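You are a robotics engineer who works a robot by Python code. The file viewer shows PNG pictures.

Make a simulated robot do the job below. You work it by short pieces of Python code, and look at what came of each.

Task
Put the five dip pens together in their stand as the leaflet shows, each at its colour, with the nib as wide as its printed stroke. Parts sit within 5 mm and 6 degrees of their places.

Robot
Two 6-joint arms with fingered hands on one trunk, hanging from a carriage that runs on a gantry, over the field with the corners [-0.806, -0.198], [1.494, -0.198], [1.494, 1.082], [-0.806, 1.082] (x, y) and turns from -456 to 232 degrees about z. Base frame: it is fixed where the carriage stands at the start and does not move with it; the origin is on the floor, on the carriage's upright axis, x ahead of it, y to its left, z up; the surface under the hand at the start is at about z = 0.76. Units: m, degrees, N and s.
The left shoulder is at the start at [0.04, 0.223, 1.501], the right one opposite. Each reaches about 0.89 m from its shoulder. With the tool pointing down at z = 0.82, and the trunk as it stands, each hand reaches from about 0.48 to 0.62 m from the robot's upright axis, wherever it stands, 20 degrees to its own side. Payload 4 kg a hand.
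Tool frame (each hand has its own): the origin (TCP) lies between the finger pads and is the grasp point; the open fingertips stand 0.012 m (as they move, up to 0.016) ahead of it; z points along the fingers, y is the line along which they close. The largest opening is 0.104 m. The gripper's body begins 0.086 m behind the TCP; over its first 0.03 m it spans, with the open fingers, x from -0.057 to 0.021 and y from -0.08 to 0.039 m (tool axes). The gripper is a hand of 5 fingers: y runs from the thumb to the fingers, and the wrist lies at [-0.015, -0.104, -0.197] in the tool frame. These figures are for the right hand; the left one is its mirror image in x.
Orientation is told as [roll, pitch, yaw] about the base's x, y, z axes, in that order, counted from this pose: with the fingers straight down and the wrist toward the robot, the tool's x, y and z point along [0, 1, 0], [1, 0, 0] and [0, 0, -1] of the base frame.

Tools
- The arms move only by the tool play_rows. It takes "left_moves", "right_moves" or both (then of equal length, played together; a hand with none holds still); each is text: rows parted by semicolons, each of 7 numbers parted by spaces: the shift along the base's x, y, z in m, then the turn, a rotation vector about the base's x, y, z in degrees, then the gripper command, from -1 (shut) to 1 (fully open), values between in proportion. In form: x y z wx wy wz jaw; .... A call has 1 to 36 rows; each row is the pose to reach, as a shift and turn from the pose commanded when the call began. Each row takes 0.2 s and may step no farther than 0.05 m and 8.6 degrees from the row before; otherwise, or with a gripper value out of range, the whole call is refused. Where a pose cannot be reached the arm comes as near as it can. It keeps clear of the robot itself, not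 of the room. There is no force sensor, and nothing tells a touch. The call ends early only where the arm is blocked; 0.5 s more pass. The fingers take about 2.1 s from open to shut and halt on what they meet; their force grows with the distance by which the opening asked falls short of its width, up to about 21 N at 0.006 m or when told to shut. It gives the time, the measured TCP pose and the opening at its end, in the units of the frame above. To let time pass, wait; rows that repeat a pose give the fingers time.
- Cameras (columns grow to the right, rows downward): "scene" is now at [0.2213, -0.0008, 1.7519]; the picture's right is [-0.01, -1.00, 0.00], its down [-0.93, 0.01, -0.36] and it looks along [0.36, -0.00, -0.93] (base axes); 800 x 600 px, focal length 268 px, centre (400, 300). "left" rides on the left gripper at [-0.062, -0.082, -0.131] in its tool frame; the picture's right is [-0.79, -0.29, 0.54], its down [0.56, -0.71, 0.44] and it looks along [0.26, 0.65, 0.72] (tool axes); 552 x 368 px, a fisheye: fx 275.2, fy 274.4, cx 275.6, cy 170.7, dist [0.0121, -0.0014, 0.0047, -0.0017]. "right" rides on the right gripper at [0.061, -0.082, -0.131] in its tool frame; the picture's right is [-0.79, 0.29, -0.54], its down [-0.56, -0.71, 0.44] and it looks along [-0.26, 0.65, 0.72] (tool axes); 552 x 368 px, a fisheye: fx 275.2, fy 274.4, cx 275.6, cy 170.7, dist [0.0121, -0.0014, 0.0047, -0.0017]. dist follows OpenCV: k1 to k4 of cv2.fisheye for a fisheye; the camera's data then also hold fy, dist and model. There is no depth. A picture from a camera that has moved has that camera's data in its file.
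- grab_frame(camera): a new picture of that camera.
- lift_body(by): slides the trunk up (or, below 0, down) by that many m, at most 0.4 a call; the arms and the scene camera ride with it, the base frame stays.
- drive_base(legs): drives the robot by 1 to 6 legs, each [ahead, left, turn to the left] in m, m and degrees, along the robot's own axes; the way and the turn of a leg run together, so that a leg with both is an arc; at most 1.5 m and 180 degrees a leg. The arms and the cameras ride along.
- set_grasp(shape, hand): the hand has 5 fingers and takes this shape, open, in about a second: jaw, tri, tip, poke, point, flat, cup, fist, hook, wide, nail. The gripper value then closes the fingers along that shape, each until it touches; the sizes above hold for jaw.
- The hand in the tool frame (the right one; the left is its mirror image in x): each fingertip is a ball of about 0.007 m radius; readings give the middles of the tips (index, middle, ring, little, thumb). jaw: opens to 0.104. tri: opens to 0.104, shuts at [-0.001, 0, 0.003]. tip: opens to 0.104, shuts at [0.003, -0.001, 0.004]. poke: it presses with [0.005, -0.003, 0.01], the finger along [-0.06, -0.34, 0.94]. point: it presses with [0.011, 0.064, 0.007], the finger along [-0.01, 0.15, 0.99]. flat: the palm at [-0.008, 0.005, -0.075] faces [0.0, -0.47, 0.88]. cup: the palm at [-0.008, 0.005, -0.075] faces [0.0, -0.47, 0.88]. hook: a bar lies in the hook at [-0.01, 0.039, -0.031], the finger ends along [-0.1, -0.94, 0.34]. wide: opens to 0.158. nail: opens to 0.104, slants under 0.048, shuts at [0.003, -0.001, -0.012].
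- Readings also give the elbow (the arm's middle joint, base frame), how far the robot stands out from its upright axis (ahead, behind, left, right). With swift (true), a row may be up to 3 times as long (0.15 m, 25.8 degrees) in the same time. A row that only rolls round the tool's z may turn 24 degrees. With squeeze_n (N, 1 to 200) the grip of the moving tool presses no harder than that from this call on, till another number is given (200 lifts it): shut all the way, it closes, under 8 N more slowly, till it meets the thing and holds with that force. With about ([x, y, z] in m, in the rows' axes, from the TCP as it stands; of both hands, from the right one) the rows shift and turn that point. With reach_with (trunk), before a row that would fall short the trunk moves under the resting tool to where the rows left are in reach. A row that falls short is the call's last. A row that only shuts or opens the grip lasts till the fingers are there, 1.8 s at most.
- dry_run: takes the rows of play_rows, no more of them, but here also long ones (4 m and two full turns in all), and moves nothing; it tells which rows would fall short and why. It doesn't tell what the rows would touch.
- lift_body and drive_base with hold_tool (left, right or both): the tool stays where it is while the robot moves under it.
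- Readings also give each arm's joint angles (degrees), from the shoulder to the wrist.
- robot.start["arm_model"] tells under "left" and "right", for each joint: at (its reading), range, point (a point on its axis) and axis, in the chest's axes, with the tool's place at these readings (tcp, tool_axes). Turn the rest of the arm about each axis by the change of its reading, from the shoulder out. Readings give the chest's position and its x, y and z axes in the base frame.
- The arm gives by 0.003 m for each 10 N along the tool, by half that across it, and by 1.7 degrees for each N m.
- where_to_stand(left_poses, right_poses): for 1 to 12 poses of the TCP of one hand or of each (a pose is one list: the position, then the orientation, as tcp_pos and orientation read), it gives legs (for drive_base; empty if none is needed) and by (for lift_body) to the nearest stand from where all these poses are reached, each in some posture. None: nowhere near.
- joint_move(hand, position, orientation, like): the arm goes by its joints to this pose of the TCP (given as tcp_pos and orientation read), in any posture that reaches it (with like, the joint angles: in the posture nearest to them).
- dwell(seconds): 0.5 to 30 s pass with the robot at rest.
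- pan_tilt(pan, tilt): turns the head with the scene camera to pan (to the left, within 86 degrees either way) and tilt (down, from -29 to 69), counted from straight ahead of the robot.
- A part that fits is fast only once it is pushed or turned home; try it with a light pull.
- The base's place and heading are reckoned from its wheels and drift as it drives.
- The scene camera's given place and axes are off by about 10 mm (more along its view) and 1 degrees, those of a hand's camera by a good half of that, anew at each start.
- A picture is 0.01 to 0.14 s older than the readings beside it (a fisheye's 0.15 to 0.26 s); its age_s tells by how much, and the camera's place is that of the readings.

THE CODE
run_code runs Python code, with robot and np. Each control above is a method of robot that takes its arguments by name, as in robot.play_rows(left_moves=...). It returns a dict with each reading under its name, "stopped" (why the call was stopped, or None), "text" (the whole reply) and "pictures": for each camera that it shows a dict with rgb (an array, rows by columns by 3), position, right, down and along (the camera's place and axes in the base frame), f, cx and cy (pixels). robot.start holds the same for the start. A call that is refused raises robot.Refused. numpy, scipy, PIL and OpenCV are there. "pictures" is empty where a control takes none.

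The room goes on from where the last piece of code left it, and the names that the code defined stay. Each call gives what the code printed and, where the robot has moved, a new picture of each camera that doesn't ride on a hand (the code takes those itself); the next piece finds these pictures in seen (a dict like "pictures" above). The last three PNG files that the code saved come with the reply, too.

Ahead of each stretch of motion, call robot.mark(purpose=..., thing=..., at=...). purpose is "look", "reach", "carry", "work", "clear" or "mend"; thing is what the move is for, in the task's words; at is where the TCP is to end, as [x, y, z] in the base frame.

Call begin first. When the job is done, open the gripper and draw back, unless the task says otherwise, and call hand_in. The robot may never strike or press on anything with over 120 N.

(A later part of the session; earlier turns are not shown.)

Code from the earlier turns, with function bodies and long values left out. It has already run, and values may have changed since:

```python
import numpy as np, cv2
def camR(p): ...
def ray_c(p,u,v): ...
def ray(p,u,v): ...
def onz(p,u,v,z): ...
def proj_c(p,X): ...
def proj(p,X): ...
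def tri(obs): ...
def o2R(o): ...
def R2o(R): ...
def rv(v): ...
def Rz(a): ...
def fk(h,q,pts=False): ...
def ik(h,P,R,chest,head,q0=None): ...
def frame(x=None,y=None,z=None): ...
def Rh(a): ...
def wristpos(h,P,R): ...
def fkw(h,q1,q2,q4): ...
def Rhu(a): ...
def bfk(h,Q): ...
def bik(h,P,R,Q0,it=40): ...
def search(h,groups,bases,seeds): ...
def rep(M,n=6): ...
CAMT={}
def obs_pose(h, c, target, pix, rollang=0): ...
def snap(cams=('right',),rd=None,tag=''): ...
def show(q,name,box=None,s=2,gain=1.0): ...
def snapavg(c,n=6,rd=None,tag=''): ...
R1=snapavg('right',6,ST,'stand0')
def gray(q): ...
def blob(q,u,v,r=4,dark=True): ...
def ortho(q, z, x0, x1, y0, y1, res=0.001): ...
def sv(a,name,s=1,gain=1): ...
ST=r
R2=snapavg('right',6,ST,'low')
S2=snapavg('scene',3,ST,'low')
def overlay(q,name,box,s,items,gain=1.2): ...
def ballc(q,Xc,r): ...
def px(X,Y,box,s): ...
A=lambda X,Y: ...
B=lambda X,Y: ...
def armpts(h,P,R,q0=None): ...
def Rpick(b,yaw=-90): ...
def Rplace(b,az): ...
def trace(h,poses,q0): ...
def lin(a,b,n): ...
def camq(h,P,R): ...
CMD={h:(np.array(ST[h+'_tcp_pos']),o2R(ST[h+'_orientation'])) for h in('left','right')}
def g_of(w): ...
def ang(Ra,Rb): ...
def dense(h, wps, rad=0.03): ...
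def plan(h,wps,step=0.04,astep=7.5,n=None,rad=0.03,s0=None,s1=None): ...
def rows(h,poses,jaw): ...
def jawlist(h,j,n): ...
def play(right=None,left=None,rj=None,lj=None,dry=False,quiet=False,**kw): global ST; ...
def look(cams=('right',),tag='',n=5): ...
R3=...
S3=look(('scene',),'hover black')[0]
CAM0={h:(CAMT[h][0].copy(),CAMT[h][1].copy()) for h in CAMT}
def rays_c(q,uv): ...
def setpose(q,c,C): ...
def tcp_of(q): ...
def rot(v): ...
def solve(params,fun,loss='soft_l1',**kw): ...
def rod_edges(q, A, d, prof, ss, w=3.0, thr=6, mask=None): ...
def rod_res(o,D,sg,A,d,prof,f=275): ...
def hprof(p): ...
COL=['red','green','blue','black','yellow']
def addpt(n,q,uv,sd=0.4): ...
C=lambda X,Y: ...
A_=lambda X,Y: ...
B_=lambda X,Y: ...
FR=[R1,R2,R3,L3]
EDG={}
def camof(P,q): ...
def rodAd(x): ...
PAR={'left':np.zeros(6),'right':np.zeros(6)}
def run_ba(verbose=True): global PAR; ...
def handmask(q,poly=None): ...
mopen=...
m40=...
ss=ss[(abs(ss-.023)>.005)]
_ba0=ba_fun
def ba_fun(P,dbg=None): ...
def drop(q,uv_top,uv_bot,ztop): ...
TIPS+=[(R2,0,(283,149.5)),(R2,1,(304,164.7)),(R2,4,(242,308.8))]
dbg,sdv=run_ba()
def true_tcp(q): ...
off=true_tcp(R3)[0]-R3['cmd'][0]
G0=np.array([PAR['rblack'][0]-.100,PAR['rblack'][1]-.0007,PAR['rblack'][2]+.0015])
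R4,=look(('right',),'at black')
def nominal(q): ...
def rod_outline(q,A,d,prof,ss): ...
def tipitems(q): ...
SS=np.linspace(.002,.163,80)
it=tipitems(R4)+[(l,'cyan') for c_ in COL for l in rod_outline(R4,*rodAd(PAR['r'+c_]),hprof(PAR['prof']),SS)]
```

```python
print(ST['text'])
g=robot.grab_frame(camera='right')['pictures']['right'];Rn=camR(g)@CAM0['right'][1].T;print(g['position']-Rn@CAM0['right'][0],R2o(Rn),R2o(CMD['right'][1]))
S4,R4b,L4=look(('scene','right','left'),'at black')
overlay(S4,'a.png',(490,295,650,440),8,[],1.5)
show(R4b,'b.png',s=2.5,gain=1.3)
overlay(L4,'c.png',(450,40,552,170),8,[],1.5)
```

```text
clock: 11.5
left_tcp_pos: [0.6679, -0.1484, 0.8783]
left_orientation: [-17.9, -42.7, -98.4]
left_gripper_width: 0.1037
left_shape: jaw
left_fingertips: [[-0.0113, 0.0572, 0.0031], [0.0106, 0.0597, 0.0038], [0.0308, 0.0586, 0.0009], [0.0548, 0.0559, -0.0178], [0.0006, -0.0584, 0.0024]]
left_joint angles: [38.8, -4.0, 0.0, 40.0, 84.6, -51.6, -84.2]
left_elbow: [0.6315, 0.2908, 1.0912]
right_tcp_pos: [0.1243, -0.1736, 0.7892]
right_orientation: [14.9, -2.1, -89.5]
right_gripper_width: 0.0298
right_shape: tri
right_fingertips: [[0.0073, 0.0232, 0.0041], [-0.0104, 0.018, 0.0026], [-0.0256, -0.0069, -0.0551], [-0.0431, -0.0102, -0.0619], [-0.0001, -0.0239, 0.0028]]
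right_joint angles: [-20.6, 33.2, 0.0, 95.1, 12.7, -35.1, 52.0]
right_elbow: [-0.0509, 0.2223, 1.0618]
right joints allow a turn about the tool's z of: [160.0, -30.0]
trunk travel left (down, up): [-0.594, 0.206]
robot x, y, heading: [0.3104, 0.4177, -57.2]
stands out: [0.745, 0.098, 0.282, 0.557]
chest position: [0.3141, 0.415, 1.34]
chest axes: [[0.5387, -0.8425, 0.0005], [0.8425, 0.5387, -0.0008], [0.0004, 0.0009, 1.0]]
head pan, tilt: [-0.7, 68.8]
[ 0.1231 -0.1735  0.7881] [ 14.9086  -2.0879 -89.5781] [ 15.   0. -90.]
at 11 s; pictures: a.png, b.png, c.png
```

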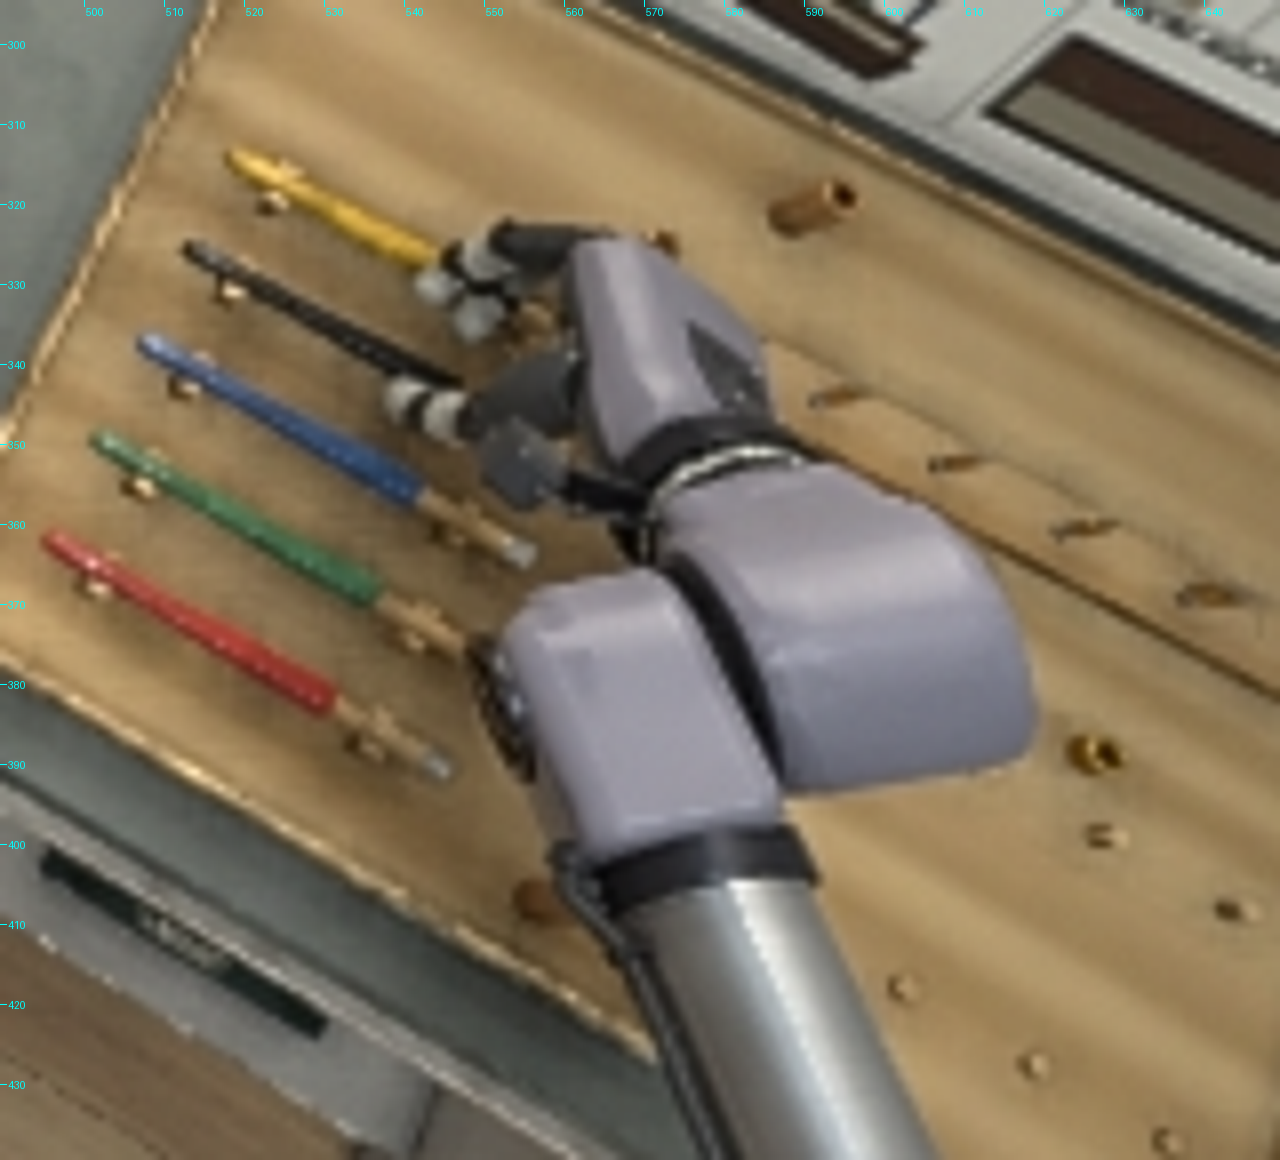

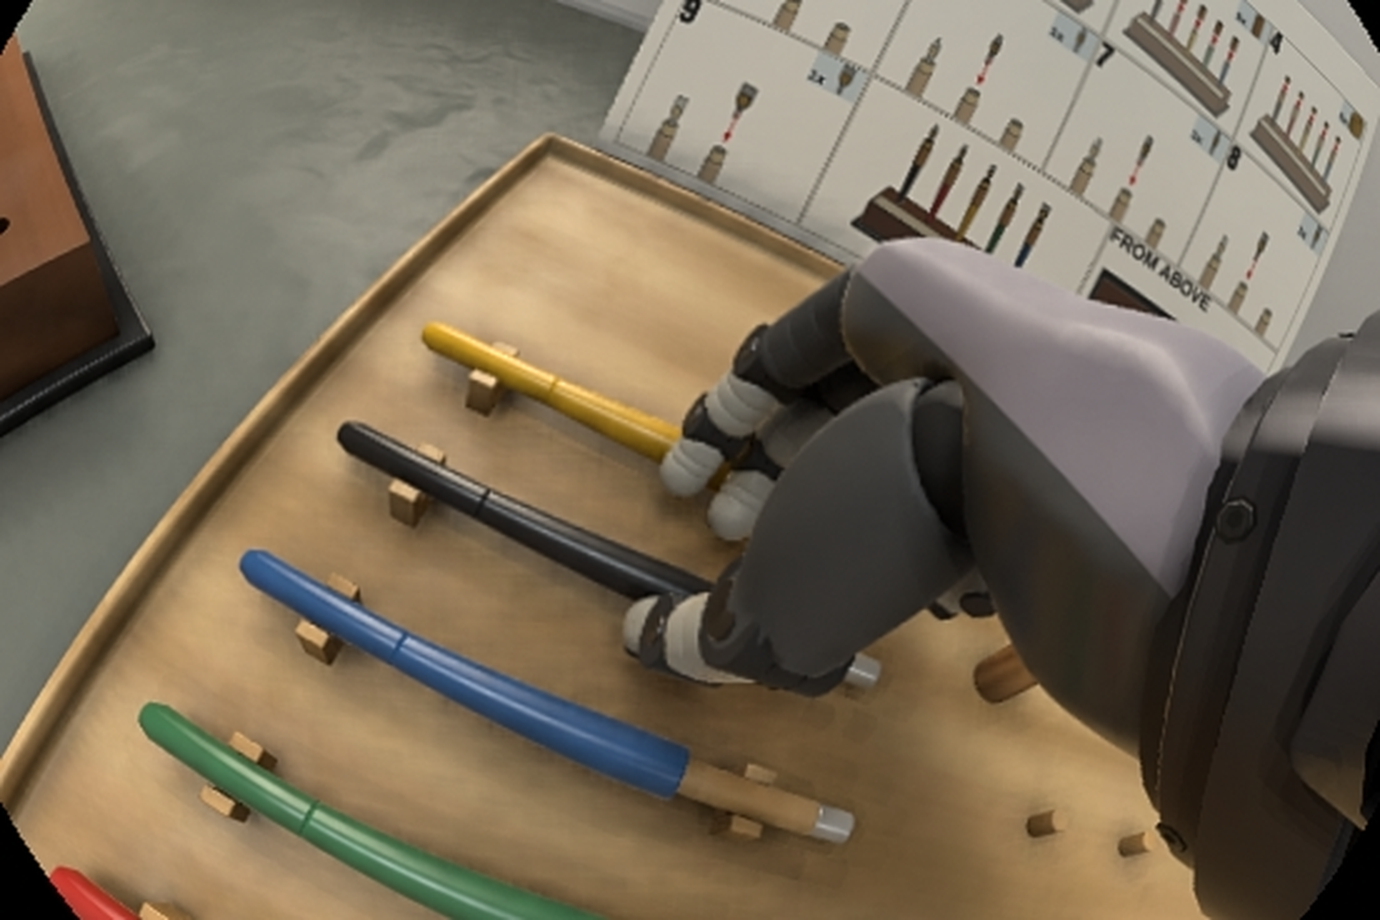

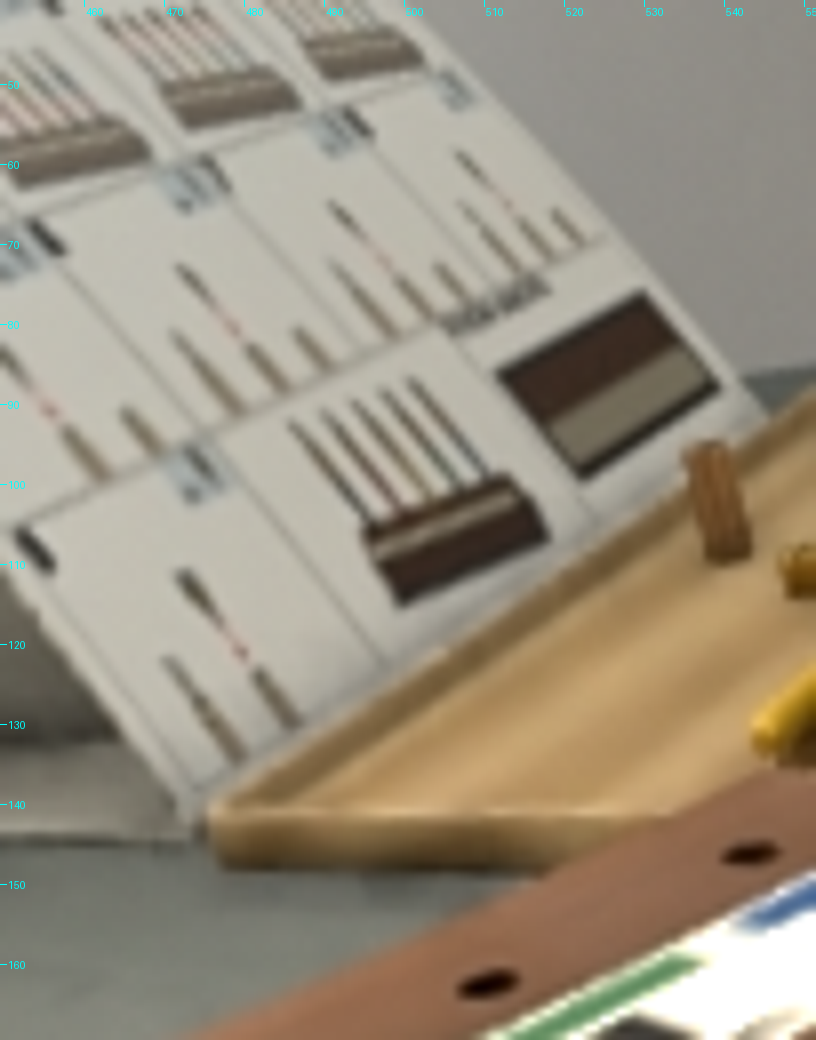

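```python
# calibrate the scene camera on known points
Sx=lambda X,Y:px(X,Y,(490,295),8)
def rp(c,s): A,d=rodAd(PAR['r'+c]);return A+s*d
obs=[(rp('yellow',0),Sx(226,153)),(rp('black',0),Sx(182,243)),(rp('blue',0),Sx(137,338)),(rp('green',0),Sx(90,434)),(rp('red',0),Sx(42,537)),(rp('blue',.117),Sx(420,494)),(rp('green',.117),Sx(378,594)),(rp('red',.117),Sx(333,705)),(rp('blue',.164),Sx(534,558)),(rp('red',.164),Sx(453,773))]
T4,Rt4=tcp_of(R4)
for k,uv in((0,Sx(432,286)),(1,Sx(476,322)),(4,Sx(403,401))): obs.append((T4+Rt4@np.array(R4['rd']['right_fingertips'][k]),uv))
S4raw=(np.array(S4['position']),camR(S4))
def f(P):
    x=P['s'];c=S4raw[0]+x[:3];C_=S4raw[1]@rot(x[3:]);return np.r_[np.concatenate([(proj_c(S4,(X-c)@C_)[0]-uv)/.4 for X,uv in obs]),x[:3]/.012,x[3:]/.02]
Ps,_,s_=solve({'s':np.zeros(6)},f);setpose(S4,S4raw[0]+Ps['s'][:3],S4raw[1]@rot(Ps['s'][3:]))
for i in range(5):
    uv=blob(S4,*proj(S4,PAR['phole%d'%i])[0],3);obs.append((PAR['phole%d'%i],uv))
Ps,_,s_=solve({'s':Ps['s']},f);setpose(S4,S4raw[0]+Ps['s'][:3],S4raw[1]@rot(Ps['s'][3:]));print(Ps,s_.fun.round(1))
SCN=(S4['position'].copy(),camR(S4))
Z=lambda X,Y:px(X,Y,(60,90),4)
for n,a,b in(('itip',Z(855,393),Sx(432,286)),('iDIP',Z(895,328),Sx(457,267)),('imid',Z(940,285),Sx(483,252)),('iPIP',Z(985,232),Sx(508,240)),('tIP',Z(825,660),Sx(422,407)),('tprox',Z(865,660),Sx(447,414)),('tMCP',Z(960,640),Sx(480,420))):
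    X,e=tri([(R4,*a),(S4,*b)]);print(n,(Rt4.T@(X-T4)*1000).round(1),e)
overlay(R4b,'a.png',(235,115,355,290),7.5,[],2.0)
overlay(S4,'b.png',(532,315,572,357),24,[],1.6)
```

```text
{'s': array([-0.0032, -0.001 ,  0.0047, -0.0055,  0.0274,  0.0068])} [ 0.1 -0.1 -0.2  0.3  0.1  0.2  0.4  0.7  0.7  0.2 -0.7 -0.2 -0.8  0.7 -0.1 -0.7  0.  -0.1 -0.2 -0.5  1.9  0.5 -1.4  0.3  2.9 -0.   0.7  0.4 -0.1  0.3 -0.6
 -0.3 -0.6 -0.4 -0.6 -1.3 -0.3 -0.1  0.4 -0.3  1.4  0.3]
itip [ 6.8 24.8  7.2] [array([-1.3,  0.4]), array([ 0.3, -0.1])]
iDIP [ 9.8 30.1 -6.8] [array([-1.4,  0.3]), array([ 0.4, -0. ])]
imid [  7.8  37.3 -14.4] [array([-1.1,  0.1]), array([0.3, 0. ])]
iPIP [  9.1  40.2 -27.1] [array([-1.3,  0. ]), array([0.3, 0. ])]
tIP [  1.6 -28.   -6.6] [array([-0.5,  0.1]), array([ 0.1, -0. ])]
tprox [  6.7 -35.1 -28.1] [array([-0.5, -0.2]), array([0.1, 0. ])]
tMCP [  9.7 -40.  -50.9] [array([-2.8,  0.7]), array([ 0.5, -0. ])]
at 11 s; pictures: a.png, b.png
```

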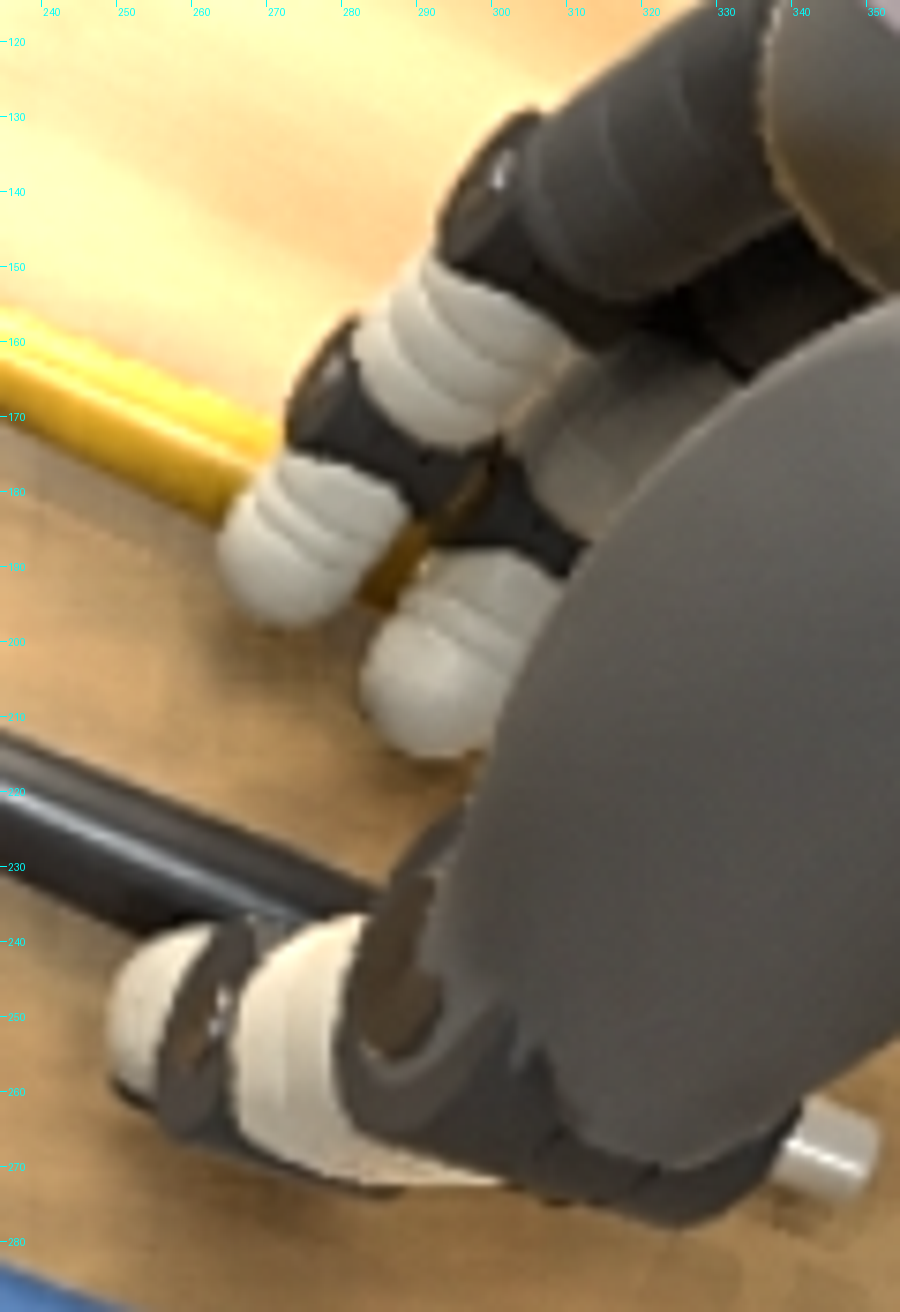

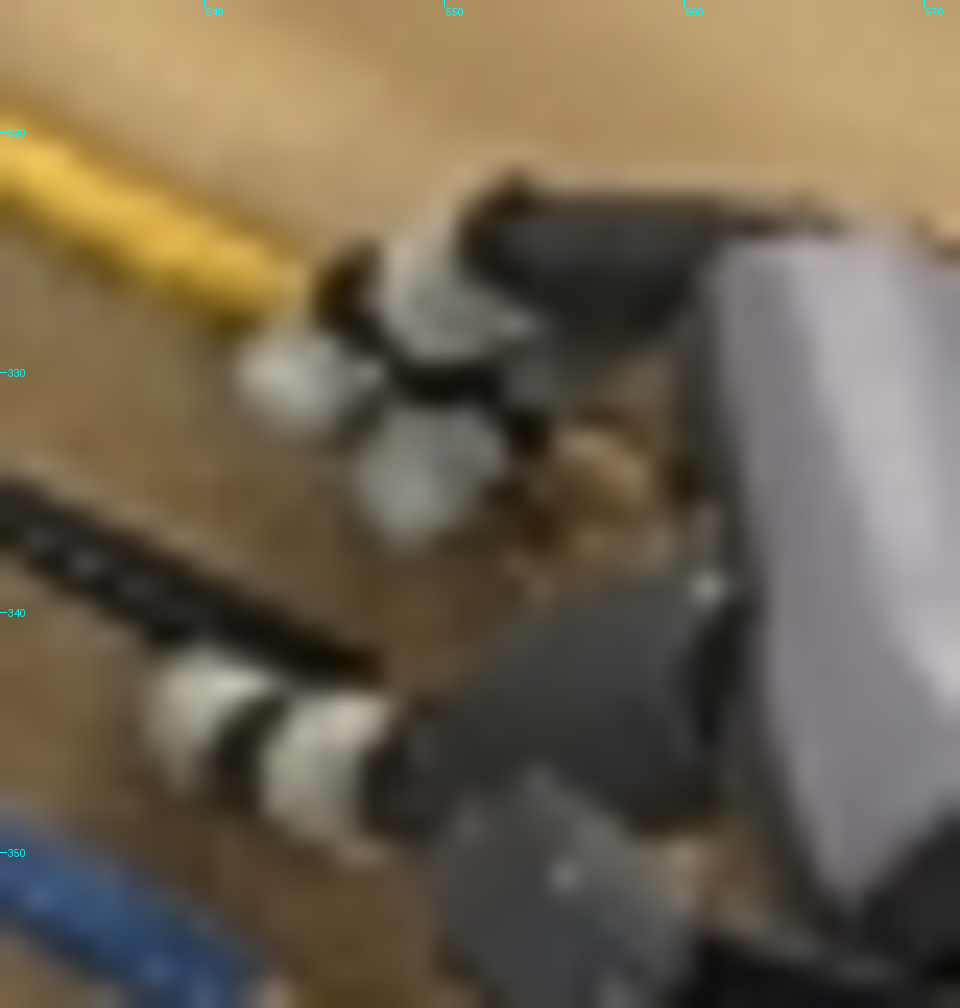

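```python
def onx(q,uv,x):
    h=q['cam'];d=CAMT[h][1]@ray_c(q,*uv);o=CAMT[h][0];return o+d*(x-o[0])/d[0]
Y=lambda X,Y:px(X,Y,(235,115),7.5)
for n,uv,x in(('itip',Y(290,560),.0073),('iDIP',Y(378,425),.008),('iPIP',Y(545,250),.0095),('mtip',Y(435,685),-.0104),('mDIP',Y(520,520),-.0104),('mDIP2',Y(505,505),-.0104)):
    X=onx(R4,uv,x);print(n,(X*1000).round(1),T4+Rt4@X)
for c in('yellow','black','blue'):
    print(c,[(Rt4.T@(rp(c,s)-T4)*1000).round(1) for s in(.093,.11)])
# relocate this frame from the holders alone
for q in(R4,):
    FR.append(q)
    m30=handmask(R1,[(258,188),(293,125),(345,90),(552,60),(552,368),(455,368),(450,300),(400,245),(350,275),(330,282),(280,277),(255,270),(245,255),(250,236),(278,232),(296,218),(280,212)])
    for c_ in COL:
        E=rod_edges(q,*rodAd(PAR['r'+c_]),hprof(PAR['prof']),ss,w=3,mask=m30)
        if len(E)>5: EDG[c_,q['id']]=(rays_c(q,E[:,:2]),E[:,2]);q['E'+c_]=E
for n,uv in(('yellow tail',Z(435,172)),('black tail',Z(301,330)),('blue tail',Z(144,535)),('blue sh',Z(850,875)),('blue top',Z(1125,965)),('black top',Z(1166,722))): addpt(n,R4,uv,.8)
addpt('cr top',R4,Z(423,437),.6);addpt('cr bot',R4,Z(420,483),.6);addpt('cy top',R4,Z(545,256),.6);addpt('cy bot',R4,Z(541,305),.6)
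dbg,sdv=run_ba()
for k in PAR:
    if k[0] in'rf' or k in('prof','len') or k[:2]=='pc':print(k,PAR[k],sdv[k])
print({k:v.round(1) for k,v in dbg.items() if k[1]==R4['id']})
```

```text
itip [ 7.3 21.5  3.1] [ 0.1323 -0.195   0.7889]
iDIP [ 8.  31.9 -7.1] [ 0.1305 -0.205   0.7993]
iPIP [  9.5  36.3 -31.6] [ 0.1257 -0.2086  0.8235]
mtip [-10.4  18.5   2.9] [ 0.1151 -0.1924  0.7844]
mDIP [-10.4  35.3  -3.9] [ 0.1136 -0.209   0.7916]
mDIP2 [-10.4  39.3  -0.1] [ 0.1146 -0.2131  0.7881]
yellow [array([ 0.4, 38.2, 16.3]), array([-16. ,  38.1,  11.9])]
black [array([ 2.2, -7.4, 15.1]), array([-14.3,  -7.6,  10.8])]
blue [array([  3.2, -52.5,  13.5]), array([-13.2, -52.6,   9.1])]
right [-0.7 -5.8 -6.1] [-0.48  0.23  0.51] sd [0.9 1.1 1.4] [0.16 0.15 0.14]
left [ 5.6 -4.1 -1.5] [-0.44  0.12 -0.44] sd [3.1 3.  2.8] [0.53 0.42 0.23]
right [-0.0007 -0.0058 -0.0061 -0.0084  0.004   0.009 ] [0.0009 0.0011 0.0014 0.0027 0.0027 0.0024]
f5 [-0.0005 -0.0003  0.0002  0.      0.0003  0.0003] [0.0006 0.0006 0.0006 0.0011 0.0011 0.0009]
f7 [-0.0009 -0.0005 -0.0003  0.0002  0.0016  0.    ] [0.0005 0.0005 0.0005 0.0012 0.0012 0.0009]
f10 [ 0.0009  0.0005  0.0006  0.0004 -0.      0.0018] [0.0005 0.0005 0.0005 0.0012 0.0011 0.0011]
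f11 [ 0.0001  0.     -0.0001  0.0001  0.0001 -0.    ] [0.0007 0.0007 0.0007 0.0012 0.0012 0.0012]
rred [ 0.224  -0.0312  0.7752 -0.0012  0.0035] [0.0009 0.0011 0.0018 0.0025 0.0042]
rgreen [ 0.2239 -0.0764  0.7752  0.0001  0.0033] [0.0008 0.0011 0.0017 0.0022 0.004 ]
rblue [ 0.2238 -0.1216  0.7753 -0.0005  0.0041] [0.0008 0.0012 0.0018 0.0021 0.0041]
rblack [ 0.2237 -0.1667  0.7752 -0.0001  0.0043] [0.0008 0.0012 0.0018 0.0024 0.004 ]
ryellow [ 0.223  -0.2123  0.7751 -0.0005  0.0033] [0.0008 0.0013 0.0018 0.0028 0.004 ]
prof [0.0039 0.0074 0.0045 0.004 ] [0.     0.0001 0.001  0.001 ]
len [0.1169 0.1637] [0.0006 0.0007]
pcr top [ 0.1947 -0.1601  0.7742] [0.0011 0.0019 0.0037]
pcr bot [ 0.1943 -0.1586  0.7621] [0.001  0.0019 0.0037]
pcy top [ 0.1924 -0.1994  0.7816] [0.0011 0.0026 0.0037]
pcy bot [ 0.1925 -0.2018  0.7649] [0.001  0.0026 0.0038]
f13 [ 0.0004  0.0003 -0.0004 -0.0015 -0.0017 -0.0047] [0.0005 0.0005 0.0006 0.0014 0.0016 0.0016]
{('blue tail', 13): array([0.5, 0.6]), ('blue top', 13): array([-1.4, -0.2]), ('black tail', 13): array([-0.2,  0.6]), ('yellow tail', 13): array([ 0.2, -0.2]), ('blue sh', 13): array([-0.2,  0.5]), ('black top', 13): array([-1.2, -0.4]), ('cr top', 13): array([-0.2,  0.7]), ('cr bot', 13): array([ 0.1, -0.2]), ('cy top', 13): array([0.1, 0.5]), ('cy bot', 13): array([0. , 0.1]), ('green', 13): array([-0.3,  0.8]), ('blue', 13): array([-0.1,  0.5]), ('black', 13): array([-0.2,  0.7]), ('yellow', 13): array([0., 1.])}
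at 11 s; pictures: none, as the robot has not moved
```

```python
def Rpk(b=15,phi=13): return rv([-phi,0,0])@Rpick(b)
def Gpos(c,s=.100): return np.array([rp(c,s)[0],rp(c,s)[1]+.0008,rp(c,s)[2]+.002])
OFF=np.array([-.0004,.0006,-.0008])
G0=Gpos('black');print(G0)
robot.mark(purpose="mend",thing="black pen holder",at=list(G0))
ps=[(G0+[0,.001,.012],Rpk(15,4)),(G0+[0,.001,.018],Rpk(15,10)),(G0+[0,.001,.015],Rpk()),(G0+[0,.0005,.007],Rpk()),(G0+[0,0,.002],Rpk()),(G0,Rpk())]
play([(P-OFF,R) for P,R in ps],rj=g_of(.022))
R5,=look(('right',),'at black');nominal(R5);print(ST['right_fingertips'])
it=tipitems(R5)+[(l,'cyan') for c_ in COL for l in rod_outline(R5,*rodAd(PAR['r'+c_]),hprof(PAR['prof']),SS)]
overlay(R5,'a.png',(60,90,400,368),4,it,1.4)
```

```text
[ 0.1237 -0.1659  0.7776]
right n 6 t 13.2 pos [0.1243, -0.1736, 0.7917] err mm [ 0.2 -7.1 13.3] deg [-0.5  -0.1   0.32] w 0.0221 q [-24.2, 29.7, 0.0, 90.8, -13.0, -20.6, 70.2] chest [0.3125, 0.4144, 1.3412]
[[0.0069, 0.0181, 0.0036], [-0.0104, 0.0186, 0.0034], [-0.0256, -0.0069, -0.0551], [-0.0416, -0.0089, -0.0626], [0.002, -0.0048, -0.0022]]
at 13 s; pictures: scene, a.png
```

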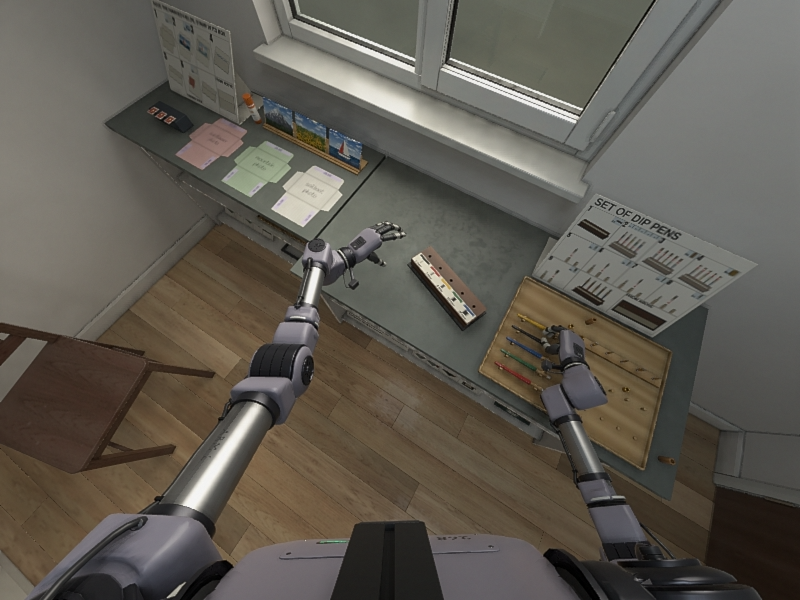

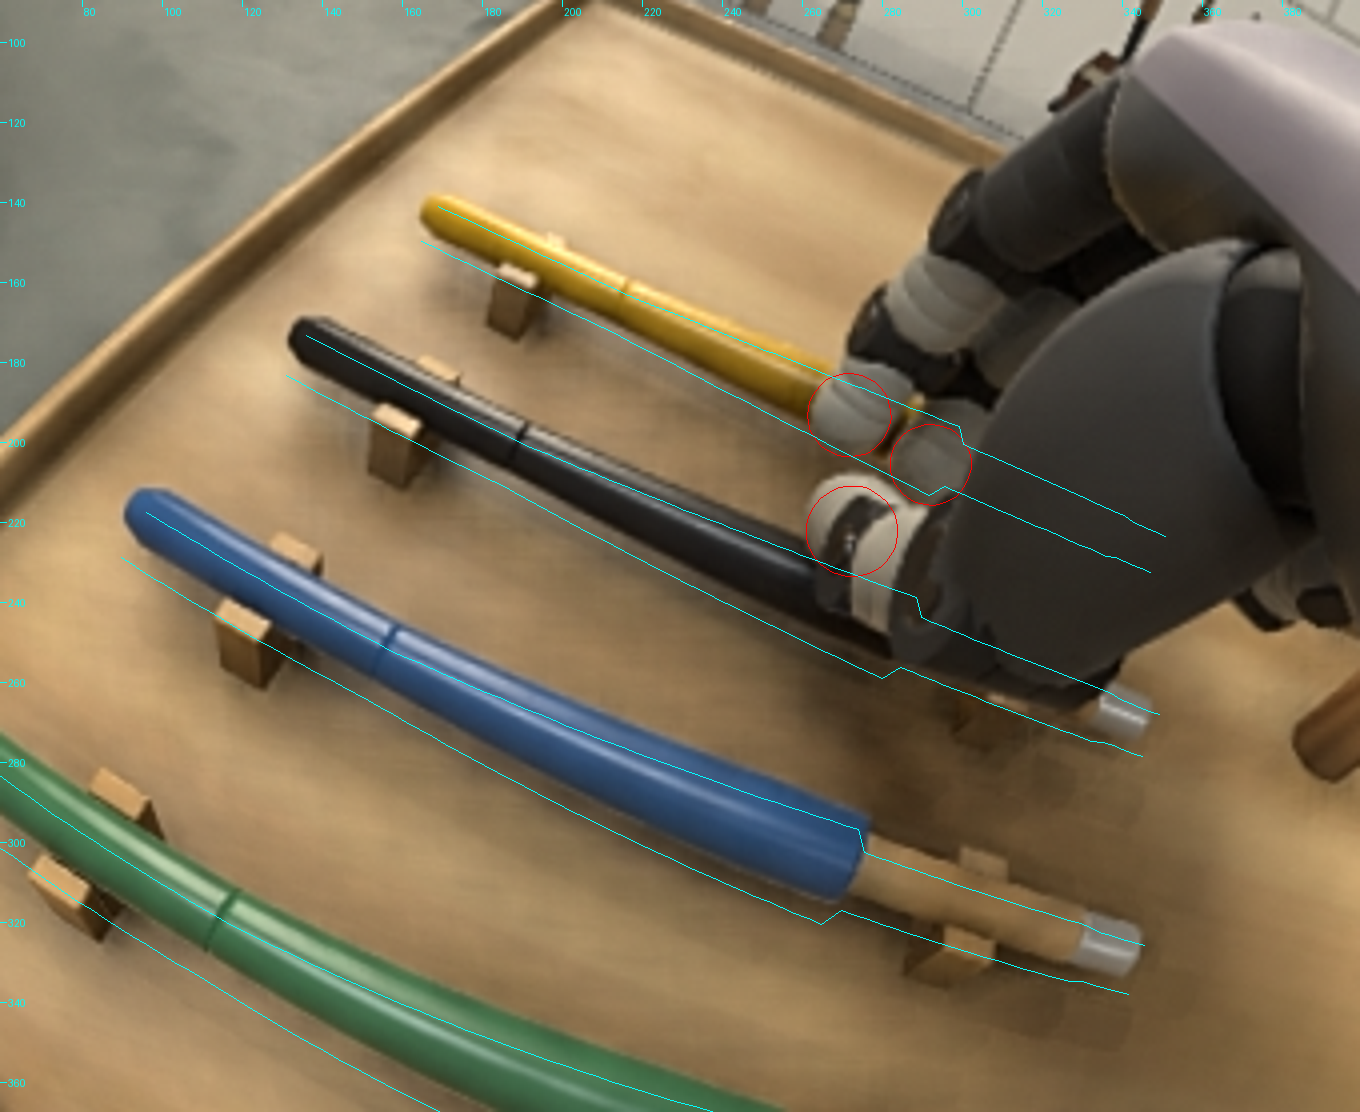

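```python
print(ST['text'])
S5,=look(('scene',),'at black');overlay(S5,'b.png',(490,295,600,400),11,[],1.5)
robot.mark(purpose="mend",thing="black pen holder",at=list(G0+[0,0,.028]))
play([(G0-OFF+[0,0,.012],Rpk()),(G0-OFF+[0,0,.024],Rpk()),(G0-OFF+[0,0,.028],Rpk())])
R6,=look(('right',),'above black');nominal(R6);print(ST['right_fingertips'])
it=tipitems(R6)+[(l,'cyan') for c_ in COL for l in rod_outline(R6,*rodAd(PAR['r'+c_]),hprof(PAR['prof']),SS)]
overlay(R6,'a.png',(60,90,400,368),4,it,1.4)
```

```text
clock: 13.2
left_tcp_pos: [0.6666, -0.1504, 0.8796]
left_orientation: [-18.0, -42.9, -98.5]
left_gripper_width: 0.1037
left_shape: jaw
left_fingertips: [[-0.0113, 0.0572, 0.0031], [0.0106, 0.0597, 0.0038], [0.0308, 0.0586, 0.0009], [0.0548, 0.0559, -0.0178], [0.0006, -0.0584, 0.0024]]
left_joint angles: [38.8, -4.0, 0.0, 40.0, 84.6, -51.6, -84.2]
left_elbow: [0.6334, 0.2868, 1.0929]
right_tcp_pos: [0.1243, -0.1736, 0.7917]
right_orientation: [15.1, -13.5, -89.7]
right_gripper_width: 0.0221
right_shape: tri
right_fingertips: [[0.0069, 0.0181, 0.0036], [-0.0104, 0.0186, 0.0034], [-0.0256, -0.0069, -0.0551], [-0.0416, -0.0089, -0.0626], [0.002, -0.0048, -0.0022]]
right_joint angles: [-24.2, 29.7, 0.0, 90.8, -13.0, -20.6, 70.2]
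right_elbow: [-0.0462, 0.2495, 1.0571]
right joints allow a turn about the tool's z of: [140.0, -10.0]
trunk travel left (down, up): [-0.594, 0.206]
robot x, y, heading: [0.3103, 0.4175, -57.2]
stands out: [0.746, 0.124, 0.28, 0.551]
chest position: [0.3125, 0.4144, 1.3412]
chest axes: [[0.5386, -0.8425, 0.0014], [0.8425, 0.5386, -0.0028], [0.0016, 0.0027, 1.0]]
head pan, tilt: [-0.7, 68.8]
right n 3 t 14.4 pos [0.1231, -0.1678, 0.8074] err mm [-1.  -1.3  1. ] deg [ 0.2  -0.2  -0.16] w 0.0505 q [-26.3, 32.0, 0.0, 94.9, -11.8, -23.5, 71.8] chest [0.3142, 0.4161, 1.3409]
[[0.0069, 0.0181, 0.0036], [-0.0104, 0.0186, 0.0034], [-0.0256, -0.0069, -0.0551], [-0.0416, -0.0089, -0.0626], [-0.001, -0.0425, 0.0042]]
at 15 s; pictures: scene, b.png, a.png
```

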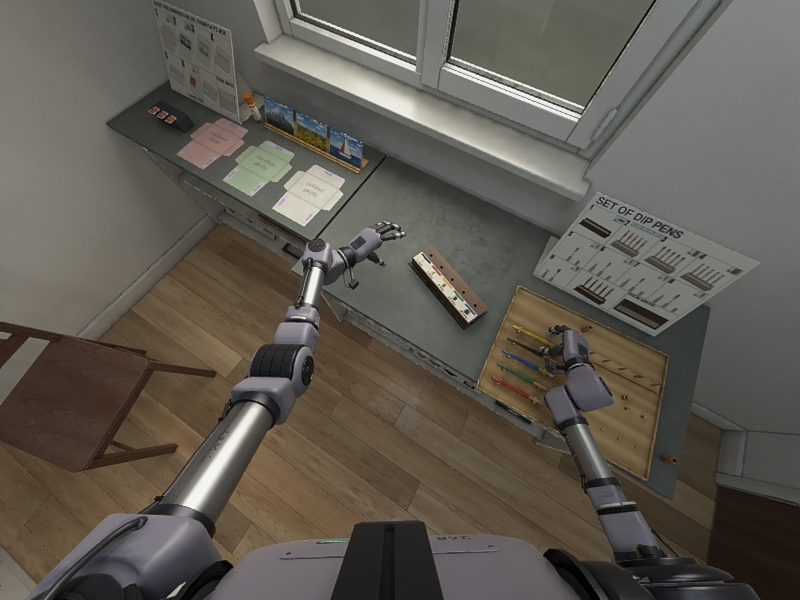

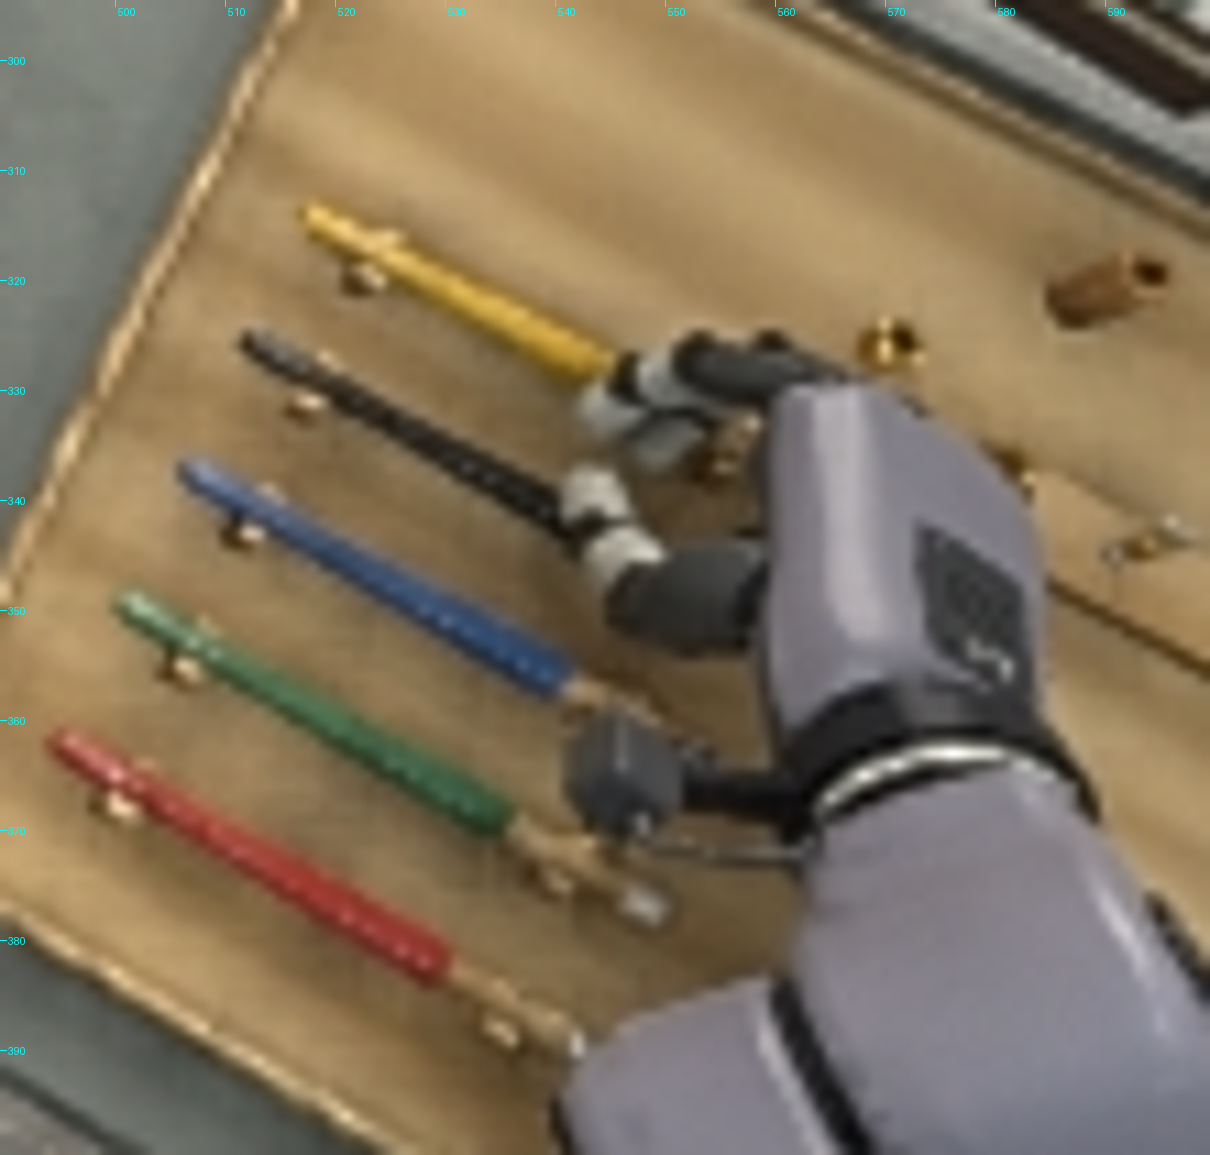

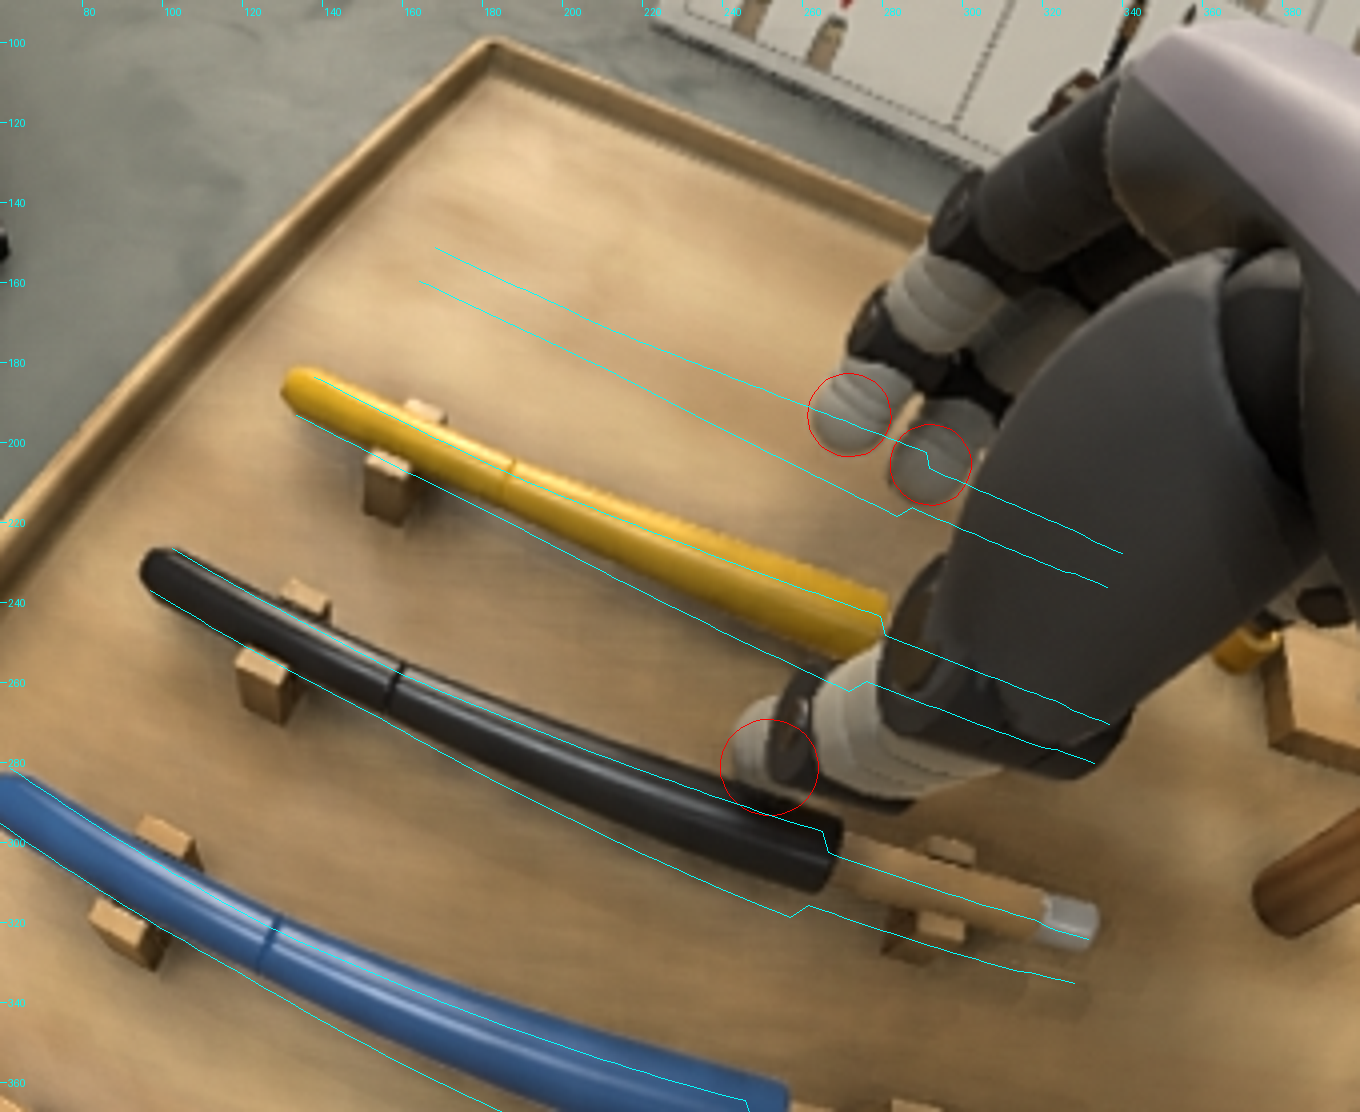

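```python
S6,R6b,L6=look(('scene','right','left'),'after slide');nominal(R6b)
print(ST['text'])
overlay(S6,'a.png',(470,275,690,490),6,[],1.5)
overlay(R6b,'b.png',(215,160,345,320),8,tipitems(R6b),2.0)
setpose(S6,*SCN);setpose(S3,*SCN);setpose(S2,*SCN)
sv(np.vstack([ortho(S4,.772,-.35,.3,-.42,.12),ortho(S6,.772,-.35,.3,-.42,.12)]),'c.png',1.3,1.4)
```

```text
clock: 14.4
left_tcp_pos: [0.6691, -0.147, 0.8798]
left_orientation: [-17.9, -42.7, -98.5]
left_gripper_width: 0.1037
left_shape: jaw
left_fingertips: [[-0.0113, 0.0572, 0.0031], [0.0106, 0.0597, 0.0038], [0.0308, 0.0586, 0.0009], [0.0548, 0.0559, -0.0178], [0.0006, -0.0584, 0.0024]]
left_joint angles: [38.7, -4.0, 0.0, 40.3, 84.4, -51.6, -83.9]
left_elbow: [0.6337, 0.2875, 1.0935]
right_tcp_pos: [0.1231, -0.1678, 0.8074]
right_orientation: [15.2, -12.8, -90.2]
right_gripper_width: 0.0505
right_shape: tri
right_fingertips: [[0.0069, 0.0181, 0.0036], [-0.0104, 0.0186, 0.0034], [-0.0256, -0.0069, -0.0551], [-0.0416, -0.0089, -0.0626], [-0.001, -0.0425, 0.0042]]
right_joint angles: [-26.3, 32.0, 0.0, 94.9, -11.8, -23.5, 71.8]
right_elbow: [-0.0608, 0.2495, 1.069]
right joints allow a turn about the tool's z of: [140.0, -20.0]
trunk travel left (down, up): [-0.594, 0.206]
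robot x, y, heading: [0.3104, 0.4177, -57.2]
stands out: [0.745, 0.132, 0.282, 0.548]
chest position: [0.3142, 0.4161, 1.3409]
chest axes: [[0.5387, -0.8425, 0.0003], [0.8425, 0.5387, -0.0001], [-0.0001, 0.0003, 1.0]]
head pan, tilt: [-0.7, 68.8]
at 15 s; pictures: a.png, b.png, c.png
```

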